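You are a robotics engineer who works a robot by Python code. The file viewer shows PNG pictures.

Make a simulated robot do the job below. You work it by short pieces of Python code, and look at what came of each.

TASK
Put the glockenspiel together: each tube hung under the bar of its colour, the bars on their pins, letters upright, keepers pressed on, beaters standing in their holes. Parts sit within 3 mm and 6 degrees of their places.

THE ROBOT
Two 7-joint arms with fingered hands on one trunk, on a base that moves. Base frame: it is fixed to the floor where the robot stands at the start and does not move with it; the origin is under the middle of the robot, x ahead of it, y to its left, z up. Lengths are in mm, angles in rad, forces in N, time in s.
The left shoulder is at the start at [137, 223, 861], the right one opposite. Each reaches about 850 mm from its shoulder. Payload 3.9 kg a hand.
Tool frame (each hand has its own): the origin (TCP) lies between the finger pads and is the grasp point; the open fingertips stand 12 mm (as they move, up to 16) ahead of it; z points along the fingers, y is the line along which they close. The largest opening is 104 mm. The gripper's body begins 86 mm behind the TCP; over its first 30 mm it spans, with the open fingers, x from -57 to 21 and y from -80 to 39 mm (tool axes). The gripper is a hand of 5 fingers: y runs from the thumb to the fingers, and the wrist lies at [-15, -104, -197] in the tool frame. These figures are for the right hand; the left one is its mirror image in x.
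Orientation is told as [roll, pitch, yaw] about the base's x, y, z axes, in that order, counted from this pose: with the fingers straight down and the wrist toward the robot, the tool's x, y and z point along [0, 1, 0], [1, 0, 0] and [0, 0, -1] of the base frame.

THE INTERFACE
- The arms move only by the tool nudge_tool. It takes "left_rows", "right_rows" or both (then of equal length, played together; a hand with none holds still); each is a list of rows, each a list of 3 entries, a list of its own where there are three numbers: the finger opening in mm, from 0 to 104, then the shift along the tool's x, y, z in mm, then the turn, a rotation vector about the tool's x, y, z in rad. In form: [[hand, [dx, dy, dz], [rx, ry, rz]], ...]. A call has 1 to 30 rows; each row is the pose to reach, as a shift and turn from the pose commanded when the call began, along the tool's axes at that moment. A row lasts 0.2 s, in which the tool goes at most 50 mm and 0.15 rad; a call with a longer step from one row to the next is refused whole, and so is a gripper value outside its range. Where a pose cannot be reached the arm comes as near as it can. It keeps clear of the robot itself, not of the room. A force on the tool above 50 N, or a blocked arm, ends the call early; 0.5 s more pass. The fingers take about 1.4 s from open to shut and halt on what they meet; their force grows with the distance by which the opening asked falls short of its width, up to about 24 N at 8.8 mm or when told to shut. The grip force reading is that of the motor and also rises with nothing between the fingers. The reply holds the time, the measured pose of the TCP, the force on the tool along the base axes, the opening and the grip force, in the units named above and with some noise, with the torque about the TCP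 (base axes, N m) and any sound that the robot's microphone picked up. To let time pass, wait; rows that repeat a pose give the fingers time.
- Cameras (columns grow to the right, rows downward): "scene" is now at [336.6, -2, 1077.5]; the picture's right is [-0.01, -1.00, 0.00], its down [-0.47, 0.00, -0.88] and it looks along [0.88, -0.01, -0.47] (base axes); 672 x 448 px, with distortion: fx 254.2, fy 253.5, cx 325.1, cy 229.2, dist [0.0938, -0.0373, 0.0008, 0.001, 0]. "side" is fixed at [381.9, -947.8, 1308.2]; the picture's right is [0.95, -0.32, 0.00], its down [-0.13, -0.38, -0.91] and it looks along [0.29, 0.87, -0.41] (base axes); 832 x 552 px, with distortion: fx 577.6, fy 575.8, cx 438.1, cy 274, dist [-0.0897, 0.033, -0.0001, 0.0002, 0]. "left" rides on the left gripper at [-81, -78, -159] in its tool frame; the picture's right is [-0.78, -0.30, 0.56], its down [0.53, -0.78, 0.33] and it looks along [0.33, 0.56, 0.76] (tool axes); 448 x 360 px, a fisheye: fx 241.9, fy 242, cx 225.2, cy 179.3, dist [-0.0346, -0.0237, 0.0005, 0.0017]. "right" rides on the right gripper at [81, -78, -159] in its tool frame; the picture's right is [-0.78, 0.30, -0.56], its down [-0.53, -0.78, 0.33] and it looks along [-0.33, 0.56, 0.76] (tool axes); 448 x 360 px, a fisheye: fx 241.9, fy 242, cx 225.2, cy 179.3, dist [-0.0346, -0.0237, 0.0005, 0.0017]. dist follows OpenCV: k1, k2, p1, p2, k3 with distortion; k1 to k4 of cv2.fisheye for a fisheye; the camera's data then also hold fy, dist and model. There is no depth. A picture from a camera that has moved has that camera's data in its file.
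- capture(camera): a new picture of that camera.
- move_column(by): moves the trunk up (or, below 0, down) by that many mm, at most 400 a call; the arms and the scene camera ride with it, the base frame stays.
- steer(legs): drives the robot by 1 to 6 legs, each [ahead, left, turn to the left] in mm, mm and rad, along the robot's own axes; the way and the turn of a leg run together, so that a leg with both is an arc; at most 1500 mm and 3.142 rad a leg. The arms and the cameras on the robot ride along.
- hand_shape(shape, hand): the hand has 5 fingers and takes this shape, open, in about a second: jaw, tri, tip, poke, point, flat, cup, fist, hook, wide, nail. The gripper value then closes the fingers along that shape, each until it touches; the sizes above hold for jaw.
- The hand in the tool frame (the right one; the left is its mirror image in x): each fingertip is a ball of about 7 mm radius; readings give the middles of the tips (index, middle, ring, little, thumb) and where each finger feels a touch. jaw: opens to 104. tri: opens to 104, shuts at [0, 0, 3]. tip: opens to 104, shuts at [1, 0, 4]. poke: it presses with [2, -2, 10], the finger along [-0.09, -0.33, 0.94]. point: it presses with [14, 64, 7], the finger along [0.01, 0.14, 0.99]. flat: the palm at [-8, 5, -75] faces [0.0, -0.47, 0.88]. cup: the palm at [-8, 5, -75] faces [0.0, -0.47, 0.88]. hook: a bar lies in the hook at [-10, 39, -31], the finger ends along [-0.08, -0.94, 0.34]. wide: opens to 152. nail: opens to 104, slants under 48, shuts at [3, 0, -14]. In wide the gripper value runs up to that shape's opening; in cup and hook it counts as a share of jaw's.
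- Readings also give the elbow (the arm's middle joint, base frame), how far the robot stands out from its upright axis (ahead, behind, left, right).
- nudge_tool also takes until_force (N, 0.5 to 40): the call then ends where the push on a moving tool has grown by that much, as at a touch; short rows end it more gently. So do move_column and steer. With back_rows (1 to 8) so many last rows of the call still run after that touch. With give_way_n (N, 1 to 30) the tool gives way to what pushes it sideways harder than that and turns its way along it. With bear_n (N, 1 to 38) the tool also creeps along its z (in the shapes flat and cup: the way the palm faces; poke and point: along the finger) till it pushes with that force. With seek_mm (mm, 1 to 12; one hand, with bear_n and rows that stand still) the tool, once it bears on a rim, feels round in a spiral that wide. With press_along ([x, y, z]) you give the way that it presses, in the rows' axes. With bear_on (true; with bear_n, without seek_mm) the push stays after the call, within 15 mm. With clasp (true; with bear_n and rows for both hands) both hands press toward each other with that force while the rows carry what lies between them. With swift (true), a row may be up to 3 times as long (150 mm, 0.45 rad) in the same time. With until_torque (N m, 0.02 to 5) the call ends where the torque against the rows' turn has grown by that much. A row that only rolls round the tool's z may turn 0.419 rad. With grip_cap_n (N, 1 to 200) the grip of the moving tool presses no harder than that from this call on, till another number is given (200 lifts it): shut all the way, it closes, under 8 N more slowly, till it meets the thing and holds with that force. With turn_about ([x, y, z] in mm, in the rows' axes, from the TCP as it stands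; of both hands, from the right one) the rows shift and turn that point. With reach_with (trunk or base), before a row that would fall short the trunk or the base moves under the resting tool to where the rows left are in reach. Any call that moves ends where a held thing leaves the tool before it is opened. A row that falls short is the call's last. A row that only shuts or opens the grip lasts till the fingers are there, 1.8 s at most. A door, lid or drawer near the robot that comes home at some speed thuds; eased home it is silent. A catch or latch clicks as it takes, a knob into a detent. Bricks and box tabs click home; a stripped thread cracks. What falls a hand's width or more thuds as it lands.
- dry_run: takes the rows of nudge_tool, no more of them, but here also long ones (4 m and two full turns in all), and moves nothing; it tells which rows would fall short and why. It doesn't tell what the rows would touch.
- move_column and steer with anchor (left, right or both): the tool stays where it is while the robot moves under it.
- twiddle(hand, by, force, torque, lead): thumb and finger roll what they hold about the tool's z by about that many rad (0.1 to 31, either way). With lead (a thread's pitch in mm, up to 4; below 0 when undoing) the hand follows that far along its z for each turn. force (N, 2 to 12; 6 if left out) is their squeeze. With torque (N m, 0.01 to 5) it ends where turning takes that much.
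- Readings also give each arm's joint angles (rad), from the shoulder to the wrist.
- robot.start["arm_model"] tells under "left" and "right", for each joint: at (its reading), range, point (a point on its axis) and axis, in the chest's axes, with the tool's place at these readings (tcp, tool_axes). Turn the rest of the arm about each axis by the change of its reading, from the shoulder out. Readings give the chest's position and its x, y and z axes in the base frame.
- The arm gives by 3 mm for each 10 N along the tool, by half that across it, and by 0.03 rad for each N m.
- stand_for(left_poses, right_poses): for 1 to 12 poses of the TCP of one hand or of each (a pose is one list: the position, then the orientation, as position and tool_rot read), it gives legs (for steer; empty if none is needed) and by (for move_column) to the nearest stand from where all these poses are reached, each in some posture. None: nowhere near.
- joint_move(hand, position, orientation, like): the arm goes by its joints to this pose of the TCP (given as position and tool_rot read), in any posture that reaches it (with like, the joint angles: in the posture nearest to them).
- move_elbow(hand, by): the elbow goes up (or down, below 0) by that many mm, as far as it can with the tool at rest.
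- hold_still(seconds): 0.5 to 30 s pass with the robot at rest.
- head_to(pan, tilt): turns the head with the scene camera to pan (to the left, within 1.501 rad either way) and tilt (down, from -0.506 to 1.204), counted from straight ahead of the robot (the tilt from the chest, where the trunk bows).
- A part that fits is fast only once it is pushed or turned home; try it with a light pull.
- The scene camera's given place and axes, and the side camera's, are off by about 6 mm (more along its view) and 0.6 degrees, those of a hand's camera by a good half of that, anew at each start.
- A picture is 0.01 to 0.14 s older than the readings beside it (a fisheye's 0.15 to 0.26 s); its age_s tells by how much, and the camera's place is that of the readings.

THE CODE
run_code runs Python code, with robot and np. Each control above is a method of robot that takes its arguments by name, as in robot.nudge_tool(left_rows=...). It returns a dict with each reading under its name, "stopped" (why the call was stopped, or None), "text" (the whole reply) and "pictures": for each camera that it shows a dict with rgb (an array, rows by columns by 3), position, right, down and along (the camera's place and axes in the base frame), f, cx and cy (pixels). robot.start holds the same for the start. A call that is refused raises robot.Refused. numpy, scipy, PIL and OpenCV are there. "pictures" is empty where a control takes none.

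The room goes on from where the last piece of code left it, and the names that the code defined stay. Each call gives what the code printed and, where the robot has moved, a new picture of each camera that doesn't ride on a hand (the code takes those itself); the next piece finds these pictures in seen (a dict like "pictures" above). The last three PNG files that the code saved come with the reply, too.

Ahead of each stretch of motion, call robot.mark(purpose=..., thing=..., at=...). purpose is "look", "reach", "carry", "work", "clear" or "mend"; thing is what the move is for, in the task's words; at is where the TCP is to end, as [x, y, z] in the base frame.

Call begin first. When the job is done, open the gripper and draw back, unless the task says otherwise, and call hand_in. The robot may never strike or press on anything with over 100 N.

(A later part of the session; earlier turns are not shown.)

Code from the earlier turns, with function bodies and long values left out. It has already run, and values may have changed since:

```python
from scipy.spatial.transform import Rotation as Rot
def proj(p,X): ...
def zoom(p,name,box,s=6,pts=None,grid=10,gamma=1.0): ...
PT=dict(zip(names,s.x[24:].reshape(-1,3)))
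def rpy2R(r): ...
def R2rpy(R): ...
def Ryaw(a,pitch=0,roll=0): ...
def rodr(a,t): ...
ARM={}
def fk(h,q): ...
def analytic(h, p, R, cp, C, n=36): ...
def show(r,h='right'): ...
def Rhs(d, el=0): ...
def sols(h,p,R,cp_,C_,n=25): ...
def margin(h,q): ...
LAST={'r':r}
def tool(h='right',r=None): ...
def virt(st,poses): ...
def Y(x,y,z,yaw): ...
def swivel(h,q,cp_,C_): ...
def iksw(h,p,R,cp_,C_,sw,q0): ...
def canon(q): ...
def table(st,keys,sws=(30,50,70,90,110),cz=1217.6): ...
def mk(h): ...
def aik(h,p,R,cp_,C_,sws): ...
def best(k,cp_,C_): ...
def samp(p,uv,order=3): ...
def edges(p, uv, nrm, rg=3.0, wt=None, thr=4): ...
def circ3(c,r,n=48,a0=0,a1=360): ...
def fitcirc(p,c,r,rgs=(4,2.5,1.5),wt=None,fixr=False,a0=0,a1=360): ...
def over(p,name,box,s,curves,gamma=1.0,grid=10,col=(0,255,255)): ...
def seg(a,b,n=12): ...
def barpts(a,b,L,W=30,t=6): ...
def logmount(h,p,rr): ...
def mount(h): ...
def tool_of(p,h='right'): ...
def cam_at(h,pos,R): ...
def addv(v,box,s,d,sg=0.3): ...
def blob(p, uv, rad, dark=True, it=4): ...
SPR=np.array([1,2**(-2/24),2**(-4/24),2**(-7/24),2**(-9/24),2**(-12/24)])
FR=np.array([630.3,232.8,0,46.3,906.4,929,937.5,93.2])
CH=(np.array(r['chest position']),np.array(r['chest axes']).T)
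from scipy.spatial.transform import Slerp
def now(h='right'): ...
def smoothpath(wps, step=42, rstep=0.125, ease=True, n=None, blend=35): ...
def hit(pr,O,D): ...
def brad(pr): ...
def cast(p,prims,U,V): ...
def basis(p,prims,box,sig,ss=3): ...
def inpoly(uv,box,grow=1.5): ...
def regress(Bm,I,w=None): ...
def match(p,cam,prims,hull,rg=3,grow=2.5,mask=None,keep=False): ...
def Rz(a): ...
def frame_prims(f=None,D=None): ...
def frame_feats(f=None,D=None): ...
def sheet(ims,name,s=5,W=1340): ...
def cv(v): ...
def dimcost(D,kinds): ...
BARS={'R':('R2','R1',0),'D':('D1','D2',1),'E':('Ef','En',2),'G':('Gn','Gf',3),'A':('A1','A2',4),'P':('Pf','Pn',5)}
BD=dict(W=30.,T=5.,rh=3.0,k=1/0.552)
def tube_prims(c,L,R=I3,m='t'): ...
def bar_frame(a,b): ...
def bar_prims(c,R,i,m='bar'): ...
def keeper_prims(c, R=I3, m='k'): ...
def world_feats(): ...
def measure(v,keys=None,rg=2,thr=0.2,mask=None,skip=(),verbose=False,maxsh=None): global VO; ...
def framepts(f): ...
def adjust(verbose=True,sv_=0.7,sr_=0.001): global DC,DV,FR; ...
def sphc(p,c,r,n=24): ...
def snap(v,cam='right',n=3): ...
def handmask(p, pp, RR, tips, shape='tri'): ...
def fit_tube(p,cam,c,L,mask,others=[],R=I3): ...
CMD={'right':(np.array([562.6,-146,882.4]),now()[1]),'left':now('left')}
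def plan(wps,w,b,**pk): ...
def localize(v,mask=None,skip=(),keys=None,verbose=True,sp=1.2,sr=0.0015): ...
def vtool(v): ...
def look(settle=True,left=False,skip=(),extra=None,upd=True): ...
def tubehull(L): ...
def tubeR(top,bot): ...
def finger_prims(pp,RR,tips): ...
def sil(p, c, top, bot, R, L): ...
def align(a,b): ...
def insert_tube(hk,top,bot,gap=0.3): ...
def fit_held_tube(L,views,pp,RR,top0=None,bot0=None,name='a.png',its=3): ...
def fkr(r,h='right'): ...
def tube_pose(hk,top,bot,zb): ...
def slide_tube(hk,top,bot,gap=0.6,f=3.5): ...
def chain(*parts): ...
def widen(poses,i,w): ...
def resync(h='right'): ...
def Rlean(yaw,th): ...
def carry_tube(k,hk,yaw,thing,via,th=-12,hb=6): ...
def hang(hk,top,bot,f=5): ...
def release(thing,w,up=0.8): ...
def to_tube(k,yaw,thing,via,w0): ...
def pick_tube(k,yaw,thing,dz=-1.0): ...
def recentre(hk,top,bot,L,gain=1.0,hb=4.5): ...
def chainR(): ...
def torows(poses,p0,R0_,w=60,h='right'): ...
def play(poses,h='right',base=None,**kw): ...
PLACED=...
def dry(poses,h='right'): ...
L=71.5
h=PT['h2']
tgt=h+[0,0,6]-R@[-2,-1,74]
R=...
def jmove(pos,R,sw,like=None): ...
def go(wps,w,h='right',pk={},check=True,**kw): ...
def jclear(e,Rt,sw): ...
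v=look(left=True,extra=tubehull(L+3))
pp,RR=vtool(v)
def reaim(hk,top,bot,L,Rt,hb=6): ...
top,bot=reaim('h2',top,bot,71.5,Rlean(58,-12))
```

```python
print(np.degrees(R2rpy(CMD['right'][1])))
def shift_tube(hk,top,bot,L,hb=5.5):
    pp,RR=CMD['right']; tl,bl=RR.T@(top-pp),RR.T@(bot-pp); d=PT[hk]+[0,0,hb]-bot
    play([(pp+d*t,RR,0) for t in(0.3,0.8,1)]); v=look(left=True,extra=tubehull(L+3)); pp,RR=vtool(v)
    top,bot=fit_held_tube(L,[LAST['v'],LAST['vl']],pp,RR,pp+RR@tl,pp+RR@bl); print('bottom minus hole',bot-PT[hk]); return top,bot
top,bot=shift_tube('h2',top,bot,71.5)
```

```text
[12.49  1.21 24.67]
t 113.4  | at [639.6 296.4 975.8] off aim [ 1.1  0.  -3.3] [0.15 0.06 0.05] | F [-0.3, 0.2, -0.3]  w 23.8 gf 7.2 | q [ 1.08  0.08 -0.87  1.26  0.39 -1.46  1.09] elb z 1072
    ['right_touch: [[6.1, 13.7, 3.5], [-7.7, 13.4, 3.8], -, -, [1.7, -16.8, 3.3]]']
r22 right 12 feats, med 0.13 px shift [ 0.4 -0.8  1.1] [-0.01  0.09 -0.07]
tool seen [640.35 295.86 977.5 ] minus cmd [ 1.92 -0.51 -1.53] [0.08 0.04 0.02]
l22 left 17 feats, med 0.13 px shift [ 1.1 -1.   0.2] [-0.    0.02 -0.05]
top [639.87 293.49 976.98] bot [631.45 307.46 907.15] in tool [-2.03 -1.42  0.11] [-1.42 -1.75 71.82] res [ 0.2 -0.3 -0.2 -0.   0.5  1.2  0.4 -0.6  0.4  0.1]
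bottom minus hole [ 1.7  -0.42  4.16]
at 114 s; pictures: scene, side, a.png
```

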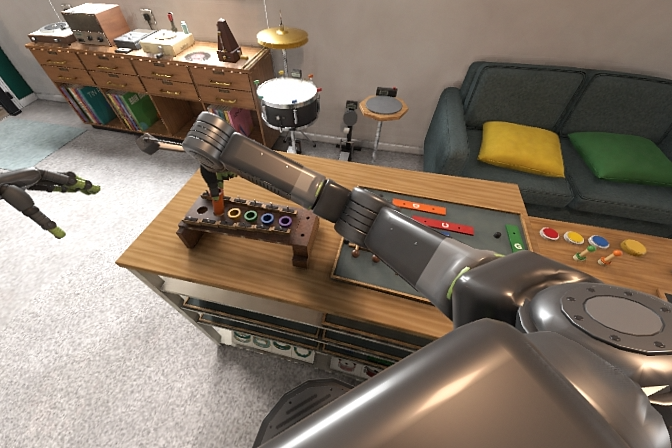

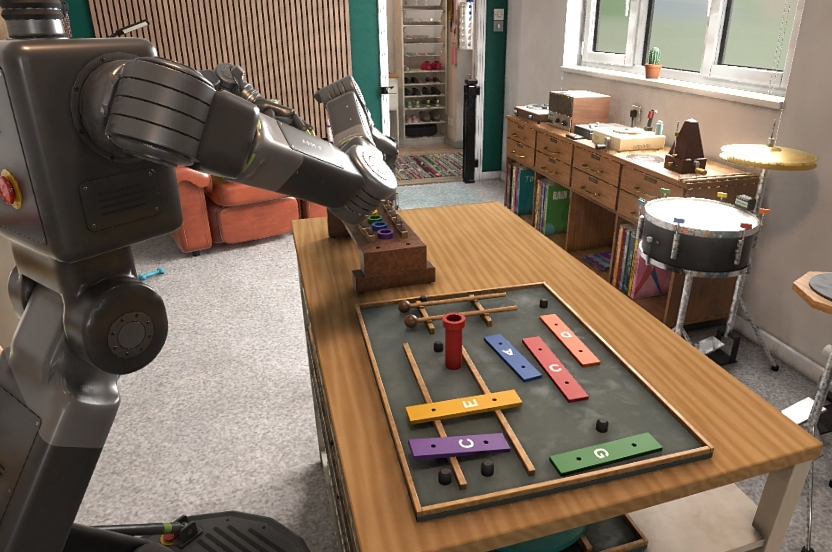

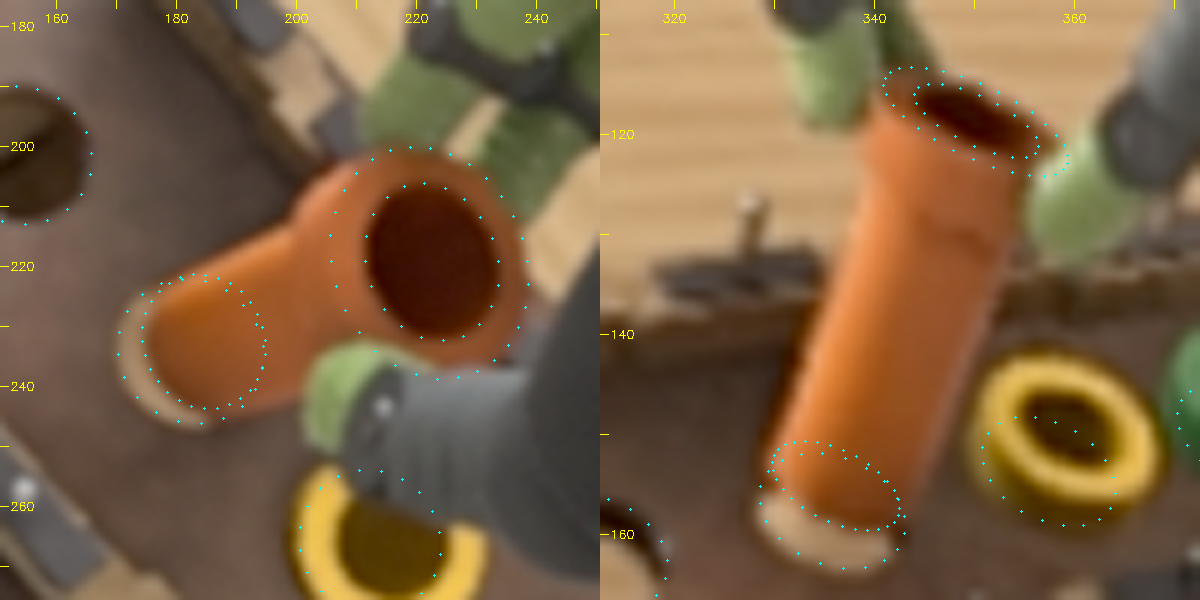

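```python
def hang(hk,top,bot,f=5,dyaw=0):
    pp,RR=CMD['right']; h=PT[hk]; L=np.linalg.norm(top-bot); ax=(top-bot)/L; bl=RR.T@(bot-pp); th0=np.arccos(ax[2]); hi=-np.r_[ax[:2],0]/np.linalg.norm(ax[:2]); up=np.array([0,0,1.])
    def pose(bc,fr,yw=0):
        a=up*np.cos(th0*fr)-hi*np.sin(th0*fr); Rn=rodr(a,np.radians(yw))@align(ax,a)@RR; return (bc(a)-Rn@bl,Rn,0)
    rows=[pose(lambda a:h+hi*s+up*z,1) for s,z in((1.6,min(3.8,bot[2]-h[2])),(1.3,0.8),(0.3,-1.8))]
    end=pose(lambda a:h,0); dep=end[0][2]-(h[2]+12.8); dep=min(dep,L-10.3)
    for d in np.linspace(6,dep,int(np.ceil((dep-6)/7))+1):
        fr=np.clip(1-(d-3)/min(22,dep-3),0,1); rows.append(pose(lambda a:h-up*3-a*(d-3)/a[2],fr,dyaw*np.clip((d-10)/(dep-16),0,1)))
    r=play(rows,until_force=f); tp=CMD['right'][0]+CMD['right'][1]@(RR.T@(top-pp)); print('collar above deck %.1f'%(tp[2]-10-h[2]),tp[:2]-h[:2]); return tp[2]-10-h[2]
robot.mark(purpose='carry',thing='orange tube',at=(PT['h2']+[0,0,10]).round(1).tolist())
gap=hang('h2',top,bot,dyaw=32)
if gap<8:
    r=release('orange tube',33); PLACED+=tube_prims(PT['h2']+[0,0,10],71.5,m='pO')
def simik(q,poses,b,W=np.ones(7),sub=4,qrest=None,kn=0.0,lam=1e-4,trace=False):
    q=np.array(q,float); lo,hi=ARM['right']['rng'].T; prev=b; out=[]
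    for t in poses:
        sl=Slerp([0,1],Rot.from_matrix([prev[1],t[1]]))
        for s in np.linspace(0,1,sub+1)[1:]:
            p=CH[1].T@(prev[0]+(t[0]-prev[0])*s-CH[0]); Rt=CH[1].T@sl(s).as_matrix()
            for it in range(2):
                P,Rc,pts,axs=fk('right',q); e=np.r_[(p-P)/1000,Rot.from_matrix(Rt@Rc.T).as_rotvec()*0.3]; J=np.vstack([np.cross(axs,P-pts).T/1000,axs.T*0.3])
                Jp=(W[:,None]*J.T)@np.linalg.inv((J*W)@J.T+lam*np.eye(6)); dq=Jp@e
                if qrest is not None and it==0: dq+=(np.eye(7)-Jp@J)@(kn*(qrest-q))
                q=np.clip(q+dq,lo,hi)
        prev=t; out.append(q.copy())
    return np.array(out) if trace else q
def _test():
    b=(np.array([624.1,260.8,916.7]),Ryaw(58)); a=PT['tO']
    c1=([0.95,0.21,-0.91,1.4,0.49,-1.28,0.5],b,plan([(b[0]+[0,0,55],b[1]),([630,100,990],Ryaw(64)),(a+[3,50,88],Ryaw(70)),(a+[0,0,50],Ryaw(70)),(a+[0,0,26],Ryaw(70))],0,b,blend=30),[0.92,2.07,-1.54,2.11,2.29,-0.46,-1.1])
    b=(np.array([629.2,215.6,917.]),Ryaw(75)); a=PT['tB']
    c2=([0.87,0.33,-0.78,1.51,0.71,-1.25,0.09],b,plan([(b[0]+[0,0,55],Ryaw(78)),([615,60,985],Ryaw(85)),(a+[8,40,85],Ryaw(90)),(a+[0,0,50],Ryaw(90)),(a+[0,0,26],Ryaw(90))],0,b,blend=30),[-0.73,0.78,0.72,2.27,1.49,-1.33,-0.81])
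    b=(np.array([629.5,122.6,916.]),Ryaw(90)); a=PT['tY']
    c3=([0.76,0.55,-0.67,1.69,1.01,-1.33,-0.23],b,plan([(b[0]+[0,0,55],b[1]),([650,20,985],Ryaw(85)),([770,-340,985],Ryaw(50)),(a+[0,0,50],Ryaw(45)),(a+[0,0,26],Ryaw(45))],0,b,blend=30),[-0.3,1.05,0.76,1.27,1.42,-1.29,-0.78])
    b=(np.array([630.9,168.4,916.6]),Ryaw(90)); a=PT['tP']
    c4=([0.83,0.44,-0.72,1.55,0.96,-1.29,-0.24],b,plan([(b[0]+[0,0,55],b[1]),([610,20,975],Ryaw(89)),(a+[8,25,80],Ryaw(88)),(a+[0,0,50],Ryaw(88)),(a+[0,0,26],Ryaw(88))],0,b,blend=30),[-0.29,1.17,0.04,2.27,1.28,-0.99,-0.3])
    for q,b,ps,qe in(c1,c2,c3,c4): print(simik(q,ps,b),qe)
_test()
```

```text
t 117.5  | at [628.2 310.  916.2] off aim [-0.6 -0.2  0.4] [ 0.11  0.04 -0.27] | F [1.7, 0.4, -0.1]  w 23.5 gf 6.3 | q [ 1.09  0.08 -1.    1.12  0.56 -1.19  0.53] elb z 1073
    ['right_touch: [[6.0, 14.2, 4.5], [-6.1, 13.4, 5.1], -, -, [1.5, -17.0, 2.8]]']
collar above deck 2.7 [0. 0.]
t 119.1  | at [627.3 310.1 917.1] off aim [-1.5 -0.1  0.5] [ 0.24  0.14 -0.3 ] | F [1.0, -0.8, 0.1]  w 32.8 gf 0.1 | q [ 1.09  0.08 -1.    1.12  0.56 -1.19  0.53] elb z 1073
[ 0.89  2.06 -1.51  2.08  2.32 -0.47 -1.13] [0.92, 2.07, -1.54, 2.11, 2.29, -0.46, -1.1]
[-0.72  0.8   0.72  2.26  1.51 -1.33 -0.81] [-0.73, 0.78, 0.72, 2.27, 1.49, -1.33, -0.81]
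[-0.29  1.08  0.72  1.24  1.44 -1.27 -0.78] [-0.3, 1.05, 0.76, 1.27, 1.42, -1.29, -0.78]
[-0.25  1.23 -0.03  2.25  1.3  -0.93 -0.29] [-0.29, 1.17, 0.04, 2.27, 1.28, -0.99, -0.3]
at 119 s; pictures: scene, side
```

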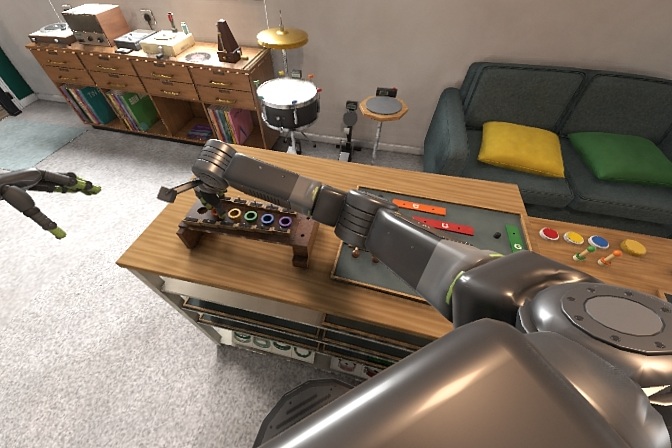

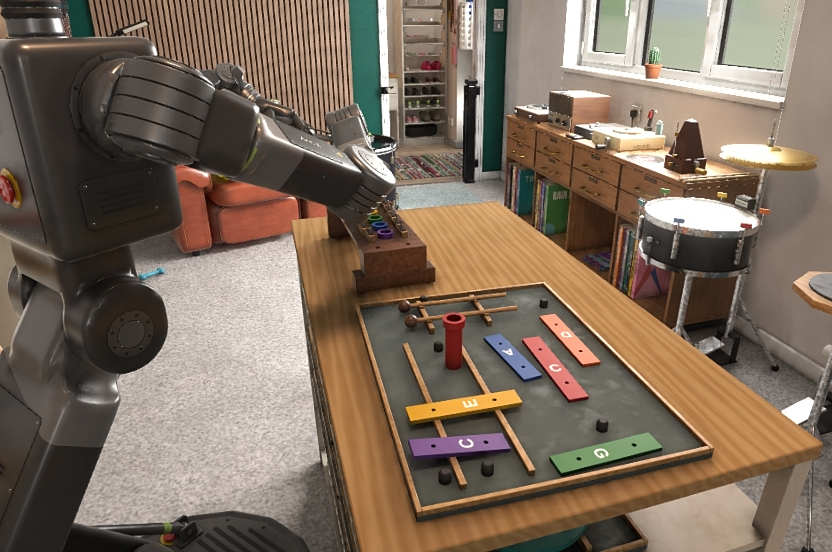

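```python
def qnow(): return np.array(LAST['r']['right_joint angles'])
def report(legs,q=None,b=None,pr=True):
    # legs: list of (name, waypoints); prints posture at each leg's end
    q=qnow() if q is None else q; b=b or CMD['right']; out=[]
    for nm,wps in legs:
        ps=plan(wps,0,b,blend=30); Q=simik(q,ps,b,trace=True,sub=3); q=Q[-1]
        err=max(np.linalg.norm(CH[0]+CH[1]@fk('right',qq)[0]-t[0]) for qq,t in zip(Q,ps)); mg=np.array([margin('right',qq) for qq in Q]); ez=[(CH[0]+CH[1]@fk('right',qq)[2][3])[2] for qq in Q]
        dq=np.abs(np.diff(Q,axis=0)).max() if len(Q)>1 else 0
        if pr: print('  %-8s rows %2d err %.1f margin %.2f (j%d) maxstep %.2f elbow z %d..%d end %d q'%(nm,len(ps),err,mg.min(),mg.min(0).argmin()+1,dq,min(ez),max(ez),ez[-1]),q.round(2))
        b=(ps[-1][0],ps[-1][1]); out.append((err,mg.min(),min(ez),max(ez)))
    return q,b,out
def red_legs(y1,y2,xo):
    a=PT['tR'];b=CMD['right'];h=PT['h1'];Rl=Rlean(62,-12);tg=h+[0,0,7]-Rl@[0,-1,81]
    return [('to',[(b[0]+[0,0,55],b[1]),([xo,100,985],Ryaw(y1)),(a+[3,45,80],Ryaw(y2)),(a+[0,0,50],Ryaw(y2)),(a+[0,0,26],Ryaw(y2))]),('down',[(a,Ryaw(y2))]),
            ('carry',[(a+[0,0,45],Ryaw(y2)),([xo,-120,1010],Ryaw(y2)),([xo-5,60,1033],Rlean((y2+62)/2,-6)),([tg[0],tg[1]-25,1033],Rl),(tg+[0,0,18],Rl),(tg,Rl)]),('hang',[(h+[0,0,13],Ryaw(62))])]
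for c in [(64,70,630),(80,88,630),(85,100,630),(58,45,660),(50,30,680)]:
    print(c); report(red_legs(*c))
```

```text
(64, 70, 630)
  to       rows 18 err 0.1 margin 0.30 (j4) maxstep 0.32 elbow z 1063..1317 end 1305 q [ 0.66  1.96 -1.22  2.11  2.13 -0.4  -0.8 ]
  down     rows  1 err 0.1 margin 0.43 (j4) maxstep 0.00 elbow z 1292..1292 end 1292 q [ 0.63  1.9  -1.26  2.09  2.11 -0.34 -0.82]
  carry    rows 19 err 0.1 margin 0.24 (j2) maxstep 0.35 elbow z 1074..1317 end 1136 q [ 1.3  -0.16 -1.02  0.81  0.52 -1.24  0.36]
  hang     rows  4 err 0.1 margin 0.25 (j2) maxstep 0.07 elbow z 1097..1129 end 1097 q [ 1.17 -0.1  -0.94  0.75  0.63 -1.04  0.28]
(80, 88, 630)
  to       rows 18 err 0.1 margin 0.42 (j4) maxstep 0.27 elbow z 1067..1306 end 1296 q [ 0.58  1.9  -1.11  1.99  2.39 -0.62 -1.27]
  down     rows  1 err 0.1 margin 0.48 (j5) maxstep 0.00 elbow z 1282..1282 end 1282 q [ 0.57  1.85 -1.15  1.97  2.38 -0.58 -1.31]
  carry    rows 19 err 0.1 margin 0.24 (j2) maxstep 0.27 elbow z 1081..1301 end 1137 q [ 1.3  -0.16 -1.04  0.81  0.54 -1.24  0.37]
  hang     rows  4 err 0.1 margin 0.26 (j2) maxstep 0.07 elbow z 1098..1130 end 1098 q [ 1.18 -0.09 -0.95  0.75  0.65 -1.04  0.29]
(85, 100, 630)
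  to       rows 18 err 0.1 margin 0.41 (j5) maxstep 0.27 elbow z 1069..1299 end 1290 q [ 0.47  1.86 -0.99  1.92  2.45 -0.78 -1.47]
  down     rows  1 err 0.1 margin 0.43 (j5) maxstep 0.00 elbow z 1276..1276 end 1276 q [ 0.45  1.81 -1.02  1.89  2.43 -0.74 -1.5 ]
  carry    rows 19 err 0.1 margin 0.25 (j2) maxstep 0.25 elbow z 1085..1296 end 1138 q [ 1.31 -0.16 -1.05  0.81  0.55 -1.24  0.37]
  hang     rows  4 err 0.1 margin 0.26 (j2) maxstep 0.07 elbow z 1099..1132 end 1099 q [ 1.18 -0.09 -0.97  0.75  0.66 -1.04  0.3 ]
(58, 45, 660)
  to       rows 18 err 0.1 margin 0.18 (j4) maxstep 0.27 elbow z 1066..1353 end 1327 q [ 0.53  2.01 -1.17  2.27  0.93 -0.29  0.75]
  down     rows  1 err 0.1 margin 0.27 (j4) maxstep 0.00 elbow z 1301..1301 end 1301 q [ 0.61  1.94 -1.29  2.24  0.79 -0.31  0.83]
  carry    rows 19 err 0.1 margin 0.20 (j4) maxstep 0.32 elbow z 1086..1340 end 1139 q [ 1.31 -0.15 -1.06  0.81  0.56 -1.23  0.38]
  hang     rows  4 err 0.1 margin 0.26 (j2) maxstep 0.07 elbow z 1100..1133 end 1100 q [ 1.18 -0.09 -0.98  0.75  0.66 -1.03  0.3 ]
(50, 30, 680)
  to       rows 18 err 0.1 margin 0.10 (j4) maxstep 0.29 elbow z 1067..1344 end 1323 q [ 0.53  1.99 -1.15  2.36  0.58 -0.51  1.31]
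  down     rows  1 err 0.1 margin 0.19 (j4) maxstep 0.00 elbow z 1300..1300 end 1300 q [ 0.56  1.92 -1.24  2.33  0.46 -0.53  1.37]
  carry    rows 20 err 0.1 margin 0.14 (j4) maxstep 0.30 elbow z 1085..1332 end 1139 q [ 1.31 -0.15 -1.05  0.81  0.55 -1.23  0.37]
  hang     rows  4 err 0.1 margin 0.26 (j2) maxstep 0.07 elbow z 1099..1132 end 1099 q [ 1.18 -0.09 -0.97  0.75  0.66 -1.04  0.3 ]
at 119 s; pictures: none, as the robot has not moved
```

```python
legs=red_legs(80,88,630)
robot.mark(purpose='reach',thing='red tube',at=(PT['tR']).round(1).tolist())
r=play(widen(plan(legs[0][1],33,CMD['right'],blend=30),3,50))
if abs(r['right_grip_width']-50)<3 and not r['stopped']:
    r=pick_tube('tR',88,'red tube',dz=0)
    if 'touch' in r['text'] and 22<r['right_grip_width']<33:
        robot.mark(purpose='carry',thing='red tube',at=(PT['h1']+[0,0,10]).round(1).tolist())
        r=go(legs[2][1],0,pk=dict(blend=30))
        v=look(left=True,extra=tubehull(84)); pp,RR=vtool(v)
        top,bot=fit_held_tube(81,[LAST['v'],LAST['vl']],pp,RR); top,bot=fit_held_tube(81,[LAST['v'],LAST['vl']],pp,RR,top,bot); print('bottom minus hole',bot-PT['h1'])
```

```text
t 123.9  | at [ 639.3 -257.5  935.5] off aim [1.1 0.1 0.3] [-0.17  0.17 -0.11] | F [0.6, -0.7, -0.8]  w 47.6 gf 0.1 | q [ 0.61  1.91 -1.12  2.    2.39 -0.63 -1.26] elb z 1294
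t 126.4  | at [ 638.  -257.6  909.8] off aim [-0.2 -0.4  0.7] [-0.12  0.21 -0.11] | F [0.3, -0.3, -0.4] [0.0, -0.07, 0.15] w 25.8 gf 9.6 | q [ 0.6   1.87 -1.17  1.99  2.38 -0.58 -1.29] elb z 1287
    ['right_touch: [[6.7, 16.2, 4.1], [-8.0, 15.5, 3.6], -, -, [-1.7, -13.9, 2.6]]']
[[7.7, 19.4, 3.5], [-8.2, 21.3, 4.6], [-25.4, -7.0, -59.8], [-35.6, -7.8, -65.4], [0.1, -20.2, 3.4]]
t 131.4  | at [615.7 362.7 990. ] off aim [ 0.6 -0.8  0.8] [ 0.22  0.03 -0.01] | F [0.0, -0.3, 0.3]  w 25.2 gf 10.0 | q [ 1.4  -0.09 -1.26  0.88  0.73 -1.2   0.48] elb z 1157
    ['right_touch: [[7.3, 15.7, 4.0], [-6.4, 16.0, 3.2], -, -, [-0.9, -14.3, 3.3]]']
r23 right 8 feats, med 0.06 px shift [-0.3 -0.3  0.5] [-0.02  0.04 -0.01]
tool seen [614.7  362.68 989.51] minus cmd [-0.36 -0.87  0.29] [ 0.18  0.02 -0.02]
l23 left 15 feats, med 0.16 px shift [ 0.5 -0.4  0.9] [-0.    0.   -0.04]
top [618.7  362.94 988.21] bot [632.93 353.3  908.8 ] in tool [-3.06  2.11  1.98] [-3.42  0.06 83.21] res [ 0.5  0.1  0.4 -0.6 -0.1  1.6  1.4  0.5  0.5 -0.2]
top [618.73 362.99 988.19] bot [632.94 353.32 908.77] in tool [-3.07  2.16  2.  ] [-3.42  0.09 83.23] res [ 0.5  0.1  0.4 -0.6 -0.2  1.6  1.4  0.4  0.5 -0. ]
bottom minus hole [ 3.48 -1.45  5.78]
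at 132 s; pictures: scene, side, a.png
```

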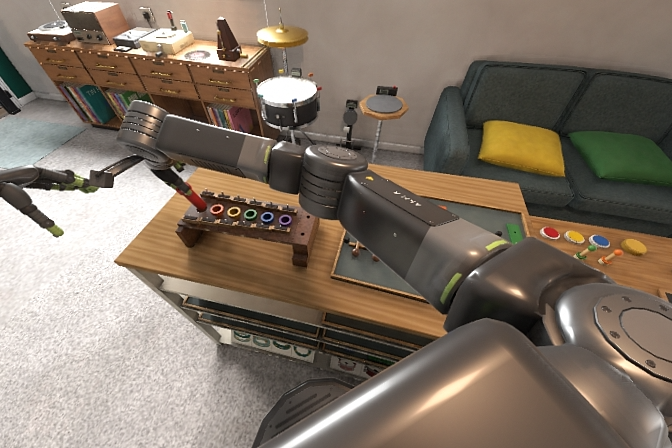

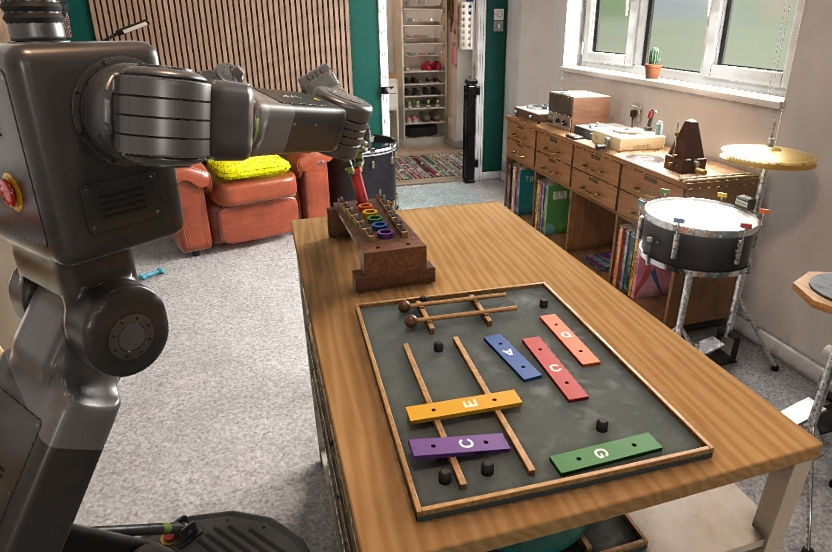

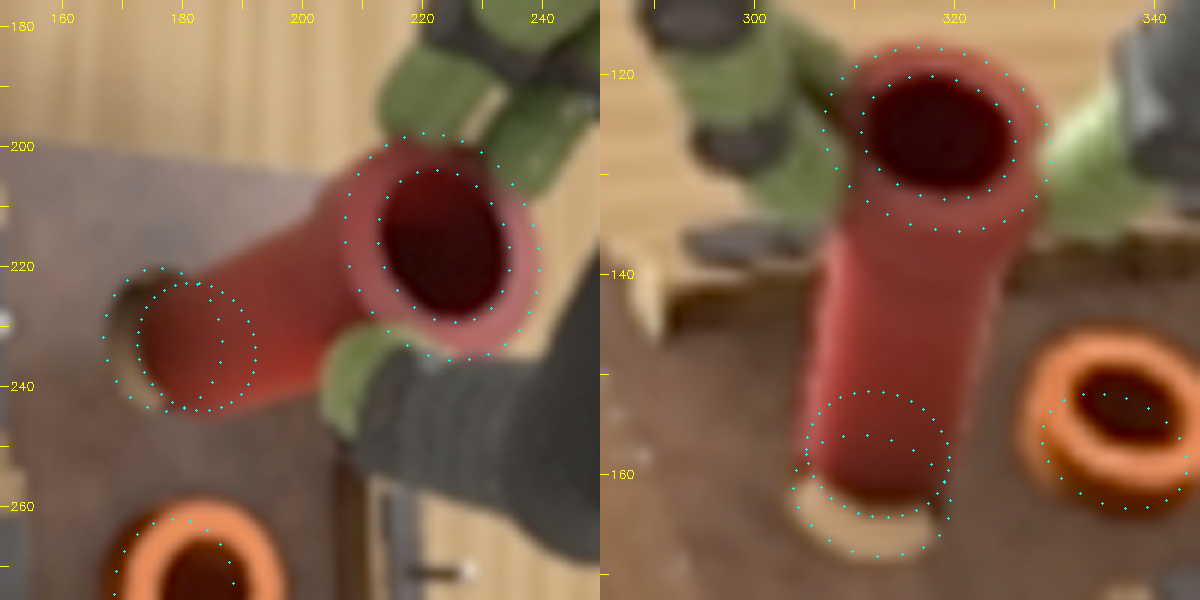

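```python
gap=hang('h1',top,bot)
if gap<8:
    r=release('red tube',33); PLACED+=tube_prims(PT['h1']+[0,0,10],81,m='pR')
adjust()
for k,(k1,k2,i) in BARS.items():
    c,Rb=bar_frame(PT[k1],PT[k2]); print(k,c,'up azimuth %.1f'%np.degrees(np.arctan2(Rb[1,0],Rb[0,0])),'slope %.1f'%np.degrees(np.arcsin(Rb[2,0])),'spacing %.1f vs %.1f'%(np.linalg.norm(PT[k1]-PT[k2]),FR[7]*SPR[i]))
```

```text
t 135.8  | at [624.8 354.4 916.8] off aim [-0.9  0.1  1. ] [ 0.25 -0.29  0.13] | F [2.0, 0.6, 1.0]  w 24.7 gf 10.1 | q [ 1.3   0.03 -1.34  0.89  0.89 -0.95  0.52] elb z 1125
    ['right_touch: [[6.8, 14.6, 3.5], [-8.5, 15.6, 3.7], -, -, [-1.2, -13.7, 2.7]]']
collar above deck 0.8 [ 0. -0.]
t 137.0  | at [623.2 355.3 917.5] off aim [-2.5  1.   0.9] [ 0.21 -0.11  0.07] | F [-0.8, -0.1, -0.5]  w 31.7 gf 0.0 | q [ 1.3   0.02 -1.34  0.89  0.89 -0.95  0.52] elb z 1127
scene [ 0.57  2.4  -8.04] [-0.16 -0.2   0.29]
side [1.38 1.12 2.71] [-0.19  0.11  0.12]
left [-1.55  1.4   2.37] [ 0.07 -0.26 -0.13]
right [-0.61  4.79 -1.87] [-0.11  0.22 -0.02]
frame x,y,yaw,pitch,zdeck,pad,by,sp [630.4168, 238.61, 0.0067, 47.0448, 902.2525, 15.4162, -172.5295, 93.8969]
r18[11 0.25 dv [ 0.2  0.2 -0.9]] l18[12 0.20 dv [-0.5  1.  -0.1]] r19[11 0.23 dv [0.  0.6 0. ]] l19[11 0.16 dv [-0.5  0.8 -0. ]] r20[17 0.26 dv [-0.6 -0.3  0.2]] l20[20 0.22 dv [ 0.7 -0.2  0.5]] r21[10 0.20 dv [-0.1  0.1  0.8]] l21[14 0.24 dv [ 0.1 -0.7  0.6]] r22[12 0.36 dv [ 0.6 -0.5  0.1]] l22[17 0.22 dv [-0.2 -0.6  0.3]] r23[8 0.27 dv [-0.1 -0.8  0.3]] l23[15 0.24 dv [-0.5 -0.5 -0.1]]
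R [ 776.31 -312.48  832.42] up azimuth 86.0 slope -0.1 spacing 94.1 vs 93.9
D [ 839.96 -246.81  832.47] up azimuth -94.2 slope 0.3 spacing 89.0 vs 88.6
E [ 612.57 -371.08  841.78] up azimuth 176.4 slope 0.1 spacing 83.3 vs 83.7
G [ 745.38 -503.08  832.7 ] up azimuth -1.3 slope 0.1 spacing 76.5 vs 76.7
A [ 730.1  -265.97  832.73] up azimuth -86.4 slope 0.2 spacing 73.5 vs 72.4
P [ 580.8  -440.14  840.44] up azimuth 176.4 slope 7.5 spacing 66.5 vs 66.4
at 137 s; pictures: scene, side
```

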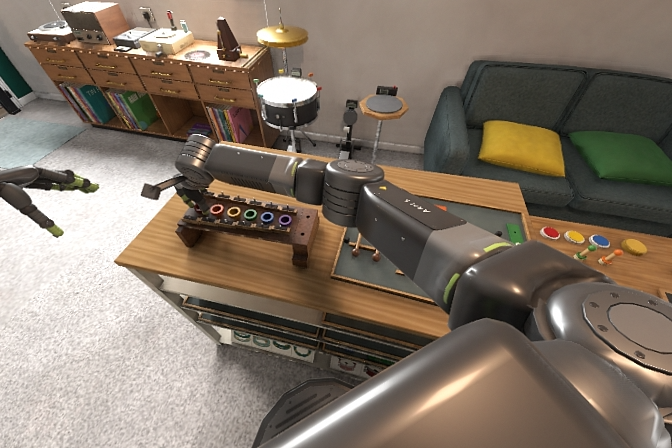

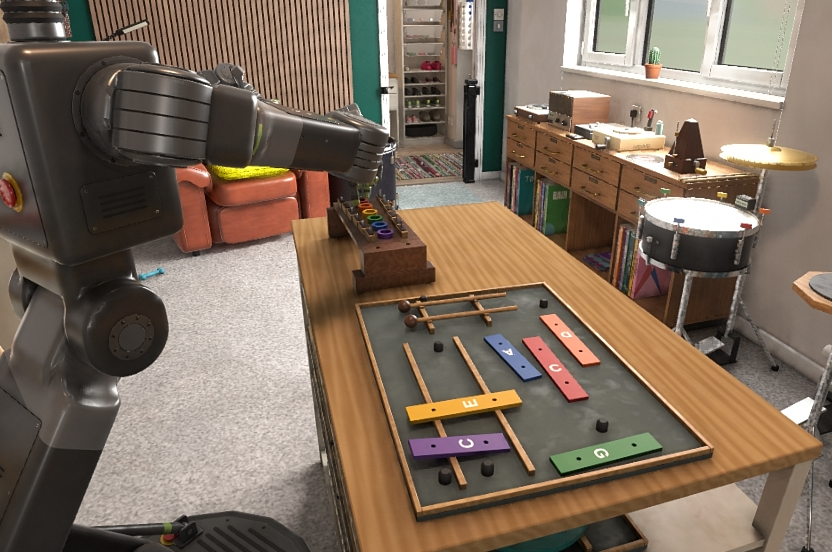

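```python
PLACED=sum([tube_prims(PT['h%d'%(i+1)]+[0,0,10],L_,m='p%d'%i) for i,L_ in enumerate([81,71.5,64,54,48,40])],[])
resync()
def simik(q,poses,b,sub=3,lam=1e-4,trace=False):
    q=np.array(q,float); lo,hi=ARM['right']['rng'].T; lo=lo+0.015; hi=hi-0.015; prev=b; out=[]
    for t in poses:
        sl=Slerp([0,1],Rot.from_matrix([prev[1],t[1]]))
        for s in np.linspace(0,1,sub+1)[1:]:
            p=CH[1].T@(prev[0]+(t[0]-prev[0])*s-CH[0]); Rt=CH[1].T@sl(s).as_matrix()
            for it in range(2):
                P,Rc,pts,axs=fk('right',q); e=np.r_[(p-P)/1000,Rot.from_matrix(Rt@Rc.T).as_rotvec()*0.3]; J=np.vstack([np.cross(axs,P-pts).T/1000,axs.T*0.3]); W=np.ones(7)
                for k in range(3):
                    dq=(W[:,None]*J.T)@np.linalg.solve((J*W)@J.T+lam*np.eye(6),e); bad=((q<=lo)&(dq<0))|((q>=hi)&(dq>0))
                    if not bad.any(): break
                    W[bad]=0
                q=np.clip(q+dq,lo,hi)
        prev=t; out.append(q.copy())
    return np.array(out) if trace else q
def barpose(k):
    c,Rb=bar_frame(PT[BARS[k][0]],PT[BARS[k][1]]); return c,Rb
def toolR(Rb): return np.stack([-Rb[:,0],Rb[:,1],-Rb[:,2]],1)   # tool x toward the letter's foot, fingers on the letter's left
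def seat(i): return PT['h%d'%(i+1)]+[0,0,FR[5]+BD['T']],Rz(FR[2])
def bar_legs(k,b,via_to,via_back):
    c,Rb=barpose(k); Rt=toolR(Rb); s,Rs=seat(BARS[k][2]); Rp=toolR(Rs)
    V=lambda l:[(np.array(x[:3],float),Ryaw(x[3])) for x in l]
    return [(k+' to',[(b[0]+[0,0,45],b[1])]+V(via_to)+[(c+[0,0,50],Rt),(c+[0,0,28],Rt)]),(k+' down',[(c+[0,0,6],Rt)]),(k+' carry',[(c+[0,0,55],Rt)]+V(via_back)+[(s+[0,-25,55],Rp),(s+[0,0,45],Rp),(s+[0,0,26],Rp)]),(k+' set',[(s+[0,0,8],Rp)])]
VIA={'A':([(660,60,975,40),(720,-200,930,8)],[(715,-150,960,25),(660,40,980,70)]),
'P':([(680,0,975,30),(690,-200,930,-35),(630,-390,900,-85)],[(640,-380,915,-80),(700,-200,950,-30),(680,-30,980,35)]),
'G':([(660,-20,975,90),(735,-420,920,89)],[(735,-400,930,89),(660,-20,980,90)]),
'E':([(680,30,975,30),(700,-170,930,-35),(650,-320,900,-85)],[(650,-320,915,-80),(705,-170,950,-30),(680,10,980,35)]),
'D':([(680,80,975,55),(810,-180,930,5)],[(800,-160,950,10),(680,60,980,60)]),
'R':([(680,80,975,105),(760,-230,930,165)],[(750,-210,950,160),(670,60,980,112)])}
q=qnow(); b=CMD['right']
for k in 'APGEDR':
    q,b,o=report(bar_legs(k,b,*VIA[k]),q,b)
```

```text
A to     rows 20 err 0.1 margin 0.34 (j4) maxstep 0.20 elbow z 1132..1221 end 1215 q [ 0.86  1.62 -1.43  2.03  0.54 -0.87  1.55]
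  A down   rows  1 err 0.1 margin 0.52 (j4) maxstep 0.00 elbow z 1206..1206 end 1206 q [ 0.83  1.58 -1.46  1.99  0.48 -0.84  1.6 ]
  A carry  rows 17 err 0.1 margin 0.37 (j4) maxstep 0.13 elbow z 1127..1222 end 1127 q [ 1.23  0.63 -1.27  1.55  1.32 -1.01 -0.06]
  A set    rows  1 err 0.1 margin 0.98 (j4) maxstep 0.00 elbow z 1119..1119 end 1119 q [ 1.2   0.62 -1.28  1.53  1.31 -0.98 -0.08]
  P to     rows 30 err 0.1 margin 0.18 (j6) maxstep 0.17 elbow z 1124..1262 end 1256 q [ 0.74  1.79 -1.43  2.11  1.18 -1.54  2.72]
  P down   rows  1 err 0.1 margin 0.25 (j7) maxstep 0.00 elbow z 1245..1245 end 1245 q [ 0.72  1.74 -1.47  2.08  1.15 -1.5   2.75]
  P carry  rows 31 err 0.1 margin 0.20 (j6) maxstep 0.15 elbow z 1124..1264 end 1124 q [ 1.18  0.76 -1.22  1.69  1.33 -1.02 -0.07]
  P set    rows  1 err 0.1 margin 0.84 (j4) maxstep 0.00 elbow z 1116..1116 end 1116 q [ 1.15  0.76 -1.23  1.67  1.31 -0.98 -0.08]
  G to     rows 19 err 0.9 margin 0.02 (j5) maxstep 0.20 elbow z 1121..1248 end 1201 q [ 0.83  1.57 -1.63  0.77  2.85 -1.31 -2.12]
  G down   rows  1 err 0.2 margin 0.02 (j5) maxstep 0.00 elbow z 1181..1181 end 1181 q [ 0.37  1.5  -1.17  0.7   2.85 -1.32 -2.15]
  G carry  rows 22 err 0.4 margin 0.02 (j5) maxstep 0.27 elbow z 1061..1283 end 1061 q [ 1.02  0.36 -0.85  1.38  1.05 -1.26 -0.2 ]
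  G set    rows  1 err 0.1 margin 0.76 (j2) maxstep 0.00 elbow z 1053..1053 end 1053 q [ 0.99  0.35 -0.85  1.36  1.04 -1.23 -0.22]
  E to     rows 30 err 0.1 margin 0.01 (j6) maxstep 0.17 elbow z 1039..1223 end 1217 q [ 0.44  1.61 -1.01  2.13  1.13 -1.7   2.93]
  E down   rows  1 err 0.1 margin 0.06 (j7) maxstep 0.00 elbow z 1203..1203 end 1203 q [ 0.42  1.57 -1.03  2.09  1.09 -1.67  2.94]
  E carry  rows 30 err 0.1 margin 0.03 (j6) maxstep 0.17 elbow z 1107..1227 end 1107 q [ 1.21  0.3  -1.12  1.18  1.21 -1.09 -0.18]
  E set    rows  1 err 0.1 margin 0.69 (j2) maxstep 0.00 elbow z 1099..1099 end 1099 q [ 1.18  0.29 -1.12  1.16  1.2  -1.06 -0.19]
  D to     rows 18 err 0.1 margin 0.60 (j4) maxstep 0.17 elbow z 1105..1162 end 1152 q [ 0.69  1.34 -1.01  1.61  0.72 -0.98  1.27]
  D down   rows  1 err 0.1 margin 0.94 (j4) maxstep 0.00 elbow z 1143..1143 end 1143 q [ 0.66  1.31 -1.03  1.58  0.68 -0.94  1.3 ]
  D carry  rows 20 err 0.1 margin 0.53 (j2) maxstep 0.20 elbow z 1110..1164 end 1121 q [ 1.26  0.13 -1.11  0.92  1.23 -1.06 -0.27]
  D set    rows  1 err 0.1 margin 0.52 (j2) maxstep 0.00 elbow z 1113..1113 end 1113 q [ 1.24  0.12 -1.12  0.9   1.22 -1.03 -0.29]
  R to     rows 20 err 0.1 margin 0.02 (j6) maxstep 0.21 elbow z 1110..1140 end 1128 q [ 1.05  1.02 -1.13  0.68  1.64 -1.95 -2.77]
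  R down   rows  1 err 0.1 margin 0.09 (j6) maxstep 0.00 elbow z 1118..1118 end 1118 q [ 1.03  0.97 -1.14  0.61  1.63 -1.92 -2.81]
  R carry  rows 21 err 0.1 margin 0.02 (j6) maxstep 0.23 elbow z 1123..1158 end 1155 q [ 1.37 -0.09 -1.19  0.49  1.39 -0.97 -0.46]
  R set    rows  1 err 0.0 margin 0.29 (j2) maxstep 0.00 elbow z 1148..1148 end 1148 q [ 1.35 -0.11 -1.19  0.45  1.39 -0.94 -0.49]
at 137 s; pictures: none, as the robot has not moved
```

```python
b=CMD['right']; robot.mark(purpose='clear',thing='red tube',at=(b[0]+[0,-10,55]).round(1).tolist())
r=go([(b[0]+[0,0,30],b[1]),(b[0]+[0,-12,58],b[1])],33,pk=dict(blend=10))
c,Rb=barpose('A'); robot.mark(purpose='reach',thing='blue A bar',at=(c+[0,0,6]).round(1).tolist())
r=robot.hand_shape(shape='nail',hand='right'); LAST['r']=r; print(r['right_fingertips'],r['right_grip_width'])
r=go([([660,60,975],Ryaw(40)),([720,-200,930],Ryaw(8)),(c+[0,0,55],toolR(Rb)),(c+[0,0,32],toolR(Rb))],42,pk=dict(blend=30))
v=look(); print(LAST['r']['right_fingertips'],LAST['r']['right_grip_width'])
p=cv(v)[1]; pp,RR=vtool(v)
over(p,'a.png',(130,130,310,300),6,[sphc(p,pp+RR@t,7) for t in np.array(LAST['r']['right_fingertips'])[[0,4]]]+[circ3(PT[k],3,10) for k in('A1','A2','R1','R2')],gamma=0.7)
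ps_=snap('tmp','side'); u=proj(ps_,pp)[0].astype(int); zoom(ps_,'b.png',(u[0]-50,u[1]-60,u[0]+50,u[1]+30),9,pts=proj(ps_,[pp]))
```

```text
t 138.3  | at [624.6 343.  976.4] off aim [ 1.4 -0.3  0.9] [ 0.03 -0.04 -0.01] | F [0.8, 0.0, 0.6]  w 31.5 gf 0.2 | q [ 1.36  0.09 -1.29  1.03  0.92 -1.08  0.54] elb z 1147
[[0.1, 56.7, 2.9], [-9.0, -3.7, -43.1], [-25.3, -6.5, -55.0], [-36.3, -8.0, -62.4], [0.1, -59.0, 2.0]] 97.4
t 144.1  | at [ 729.8 -263.8  862.4] off aim [-0.3  2.2 -2.3] [ 0.1   0.28 -0.27] | F [0.7, 0.0, 0.3]  w 42.3 gf 0.2 | q [ 0.81  1.63 -1.36  2.05  0.56 -0.88  1.54] elb z 1213
r24 right 6 feats, med 0.06 px shift [ 1.2  1.4 -0. ] [-0.03  0.02  0.08]
tool seen [ 730.42 -262.81  862.07] minus cmd [ 0.32  3.15 -2.66] [ 0.1   0.29 -0.36]
[[1.3, 26.9, -14.1], [-8.5, -4.1, -46.1], [-25.3, -6.5, -55.0], [-36.7, -7.9, -62.4], [1.4, -29.2, -14.6]] 42.3
at 145 s; pictures: scene, side, a.png, b.png
```

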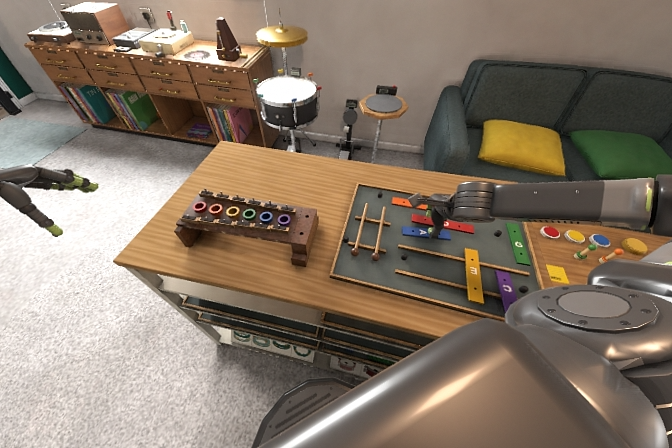

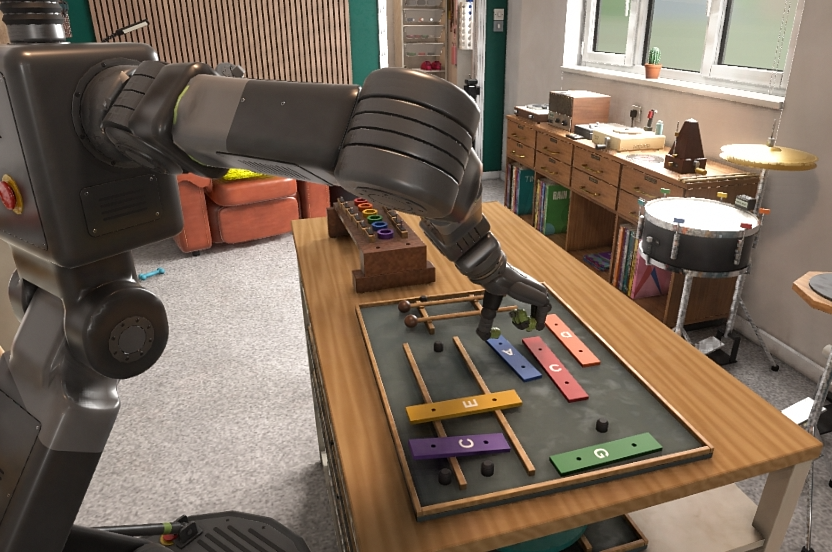

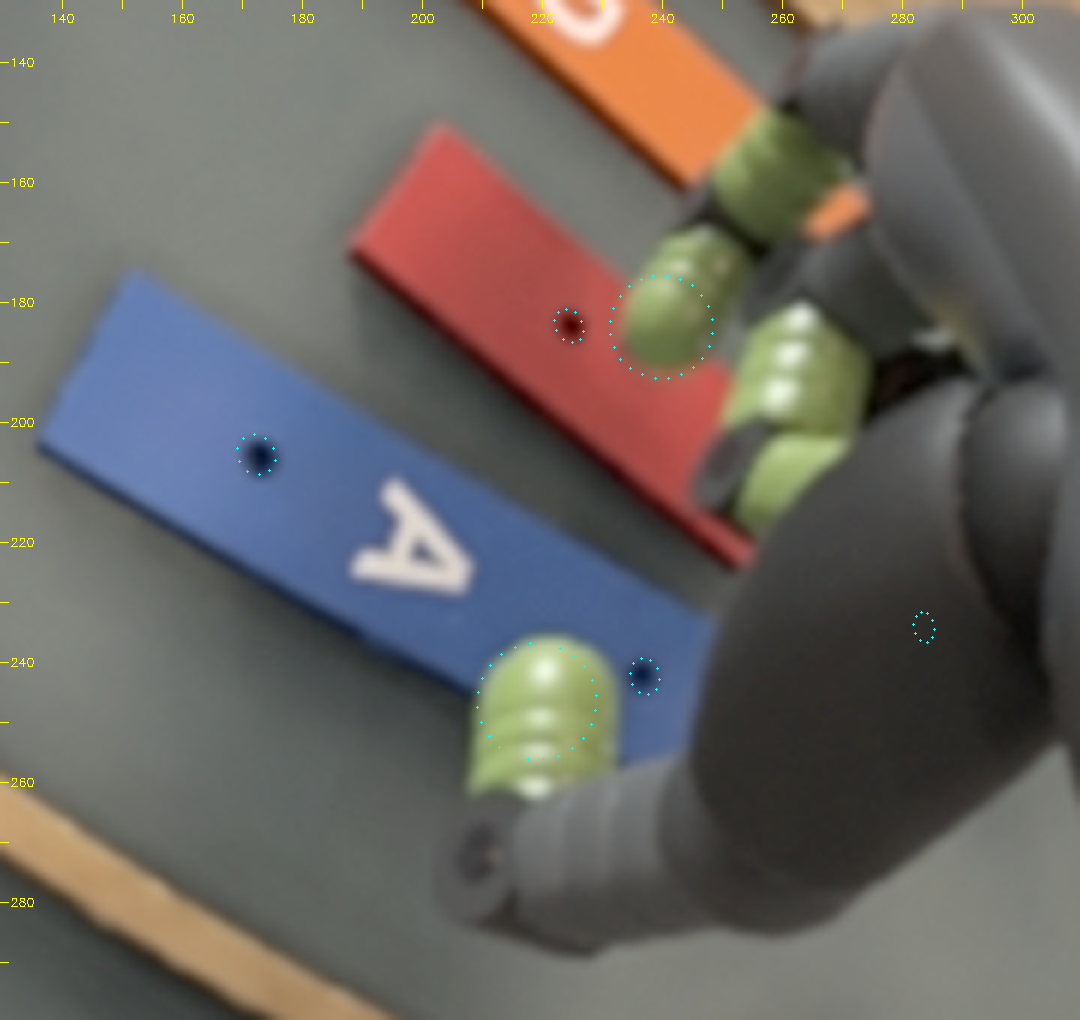

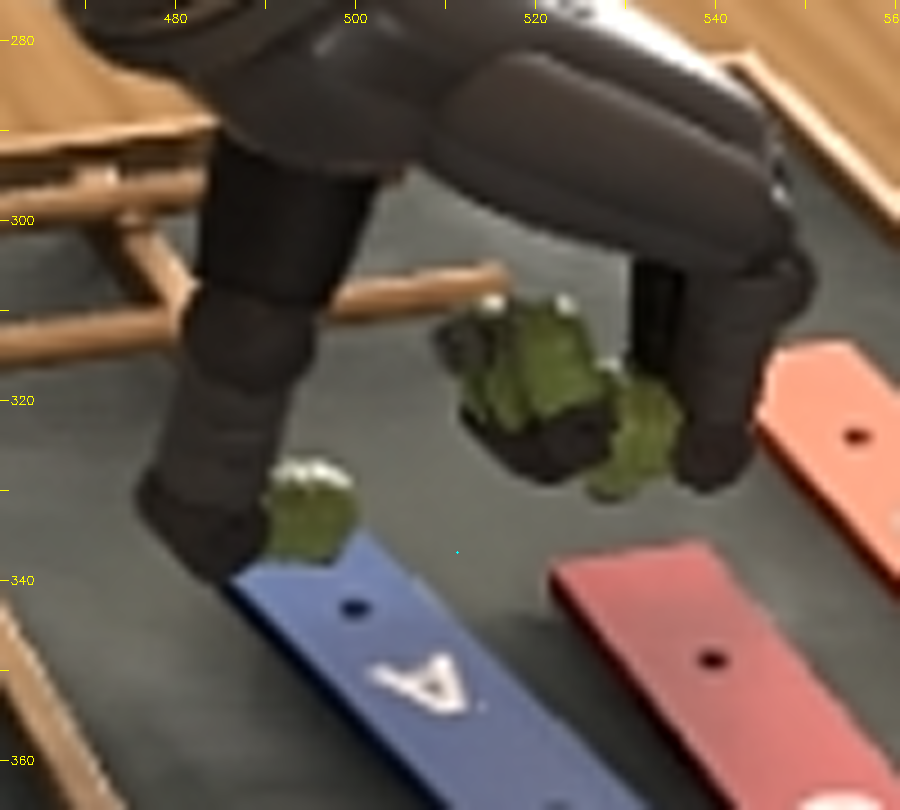

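```python
ZFLOOR=827.5
def nail_down(k,off=(0,0),w=42,zf=None,Rt=None,thing=''):
    c,Rb=barpose(k); Rt=toolR(Rb) if Rt is None else Rt; b=CMD['right']
    a=c-Rb[:,2]*(BD['T']-4.5)-Rt@[1.35+off[0],-1.15+off[1],-5.8]; H=(b[0]-a)@Rb[:,2]
    robot.mark(purpose='reach',thing=thing,at=a.round(1).tolist())
    r=play([(a+Rb[:,2]*H*t,Rt,w) for t in(0.6,0.22,0.05,0)],until_force=None) if False else play([(a+Rb[:,2]*H*t,Rt,w) for t in(0.6,0.22,0.05,0)])
    return a,Rt
a,Rt=nail_down('A',off=(0,1.5),thing='blue A bar')
r=play([(a,Rt,42)]*4,bear_n=3); print(r['right_fingertips'],r['right_moment'])
p=snap('tmp'); zoom(p,'a.png',(130,130,310,300),5,gamma=0.7)
ps_=snap('tmp','side'); u=proj(ps_,a)[0].astype(int); zoom(ps_,'b.png',(u[0]-50,u[1]-60,u[0]+50,u[1]+20),9)
```

```text
t 145.7  | at [ 731.2 -268.3  827.7] off aim [ 1.4 -0.9  1.3] [-0.35 -0.25  0.25] | F [-0.5, -0.3, 0.6]  w 42.3 gf 0.1 | q [ 0.76  1.58 -1.4   1.99  0.44 -0.83  1.62] elb z 1206
t 147.0  | at [ 730.5 -268.1  824.1] off aim [ 0.7 -0.7 -2.3] [-0.27 -0.34  0.2 ] | F [-0.5, -0.1, 2.2] [-0.18, 0.17, 0.68] w 42.3 gf 0.1 | q [ 0.75  1.58 -1.41  1.99  0.43 -0.83  1.64] elb z 1202
    ['right_touch: [[0.9, 32.7, -9.3], -, -, -, -]']
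[[1.3, 26.9, -14.1], [-8.5, -4.1, -46.1], [-25.3, -6.5, -55.0], [-36.7, -7.9, -62.4], [1.4, -29.2, -14.6]] [0.0, -0.04, 0.0]
at 147 s; pictures: scene, side, a.png, b.png
```

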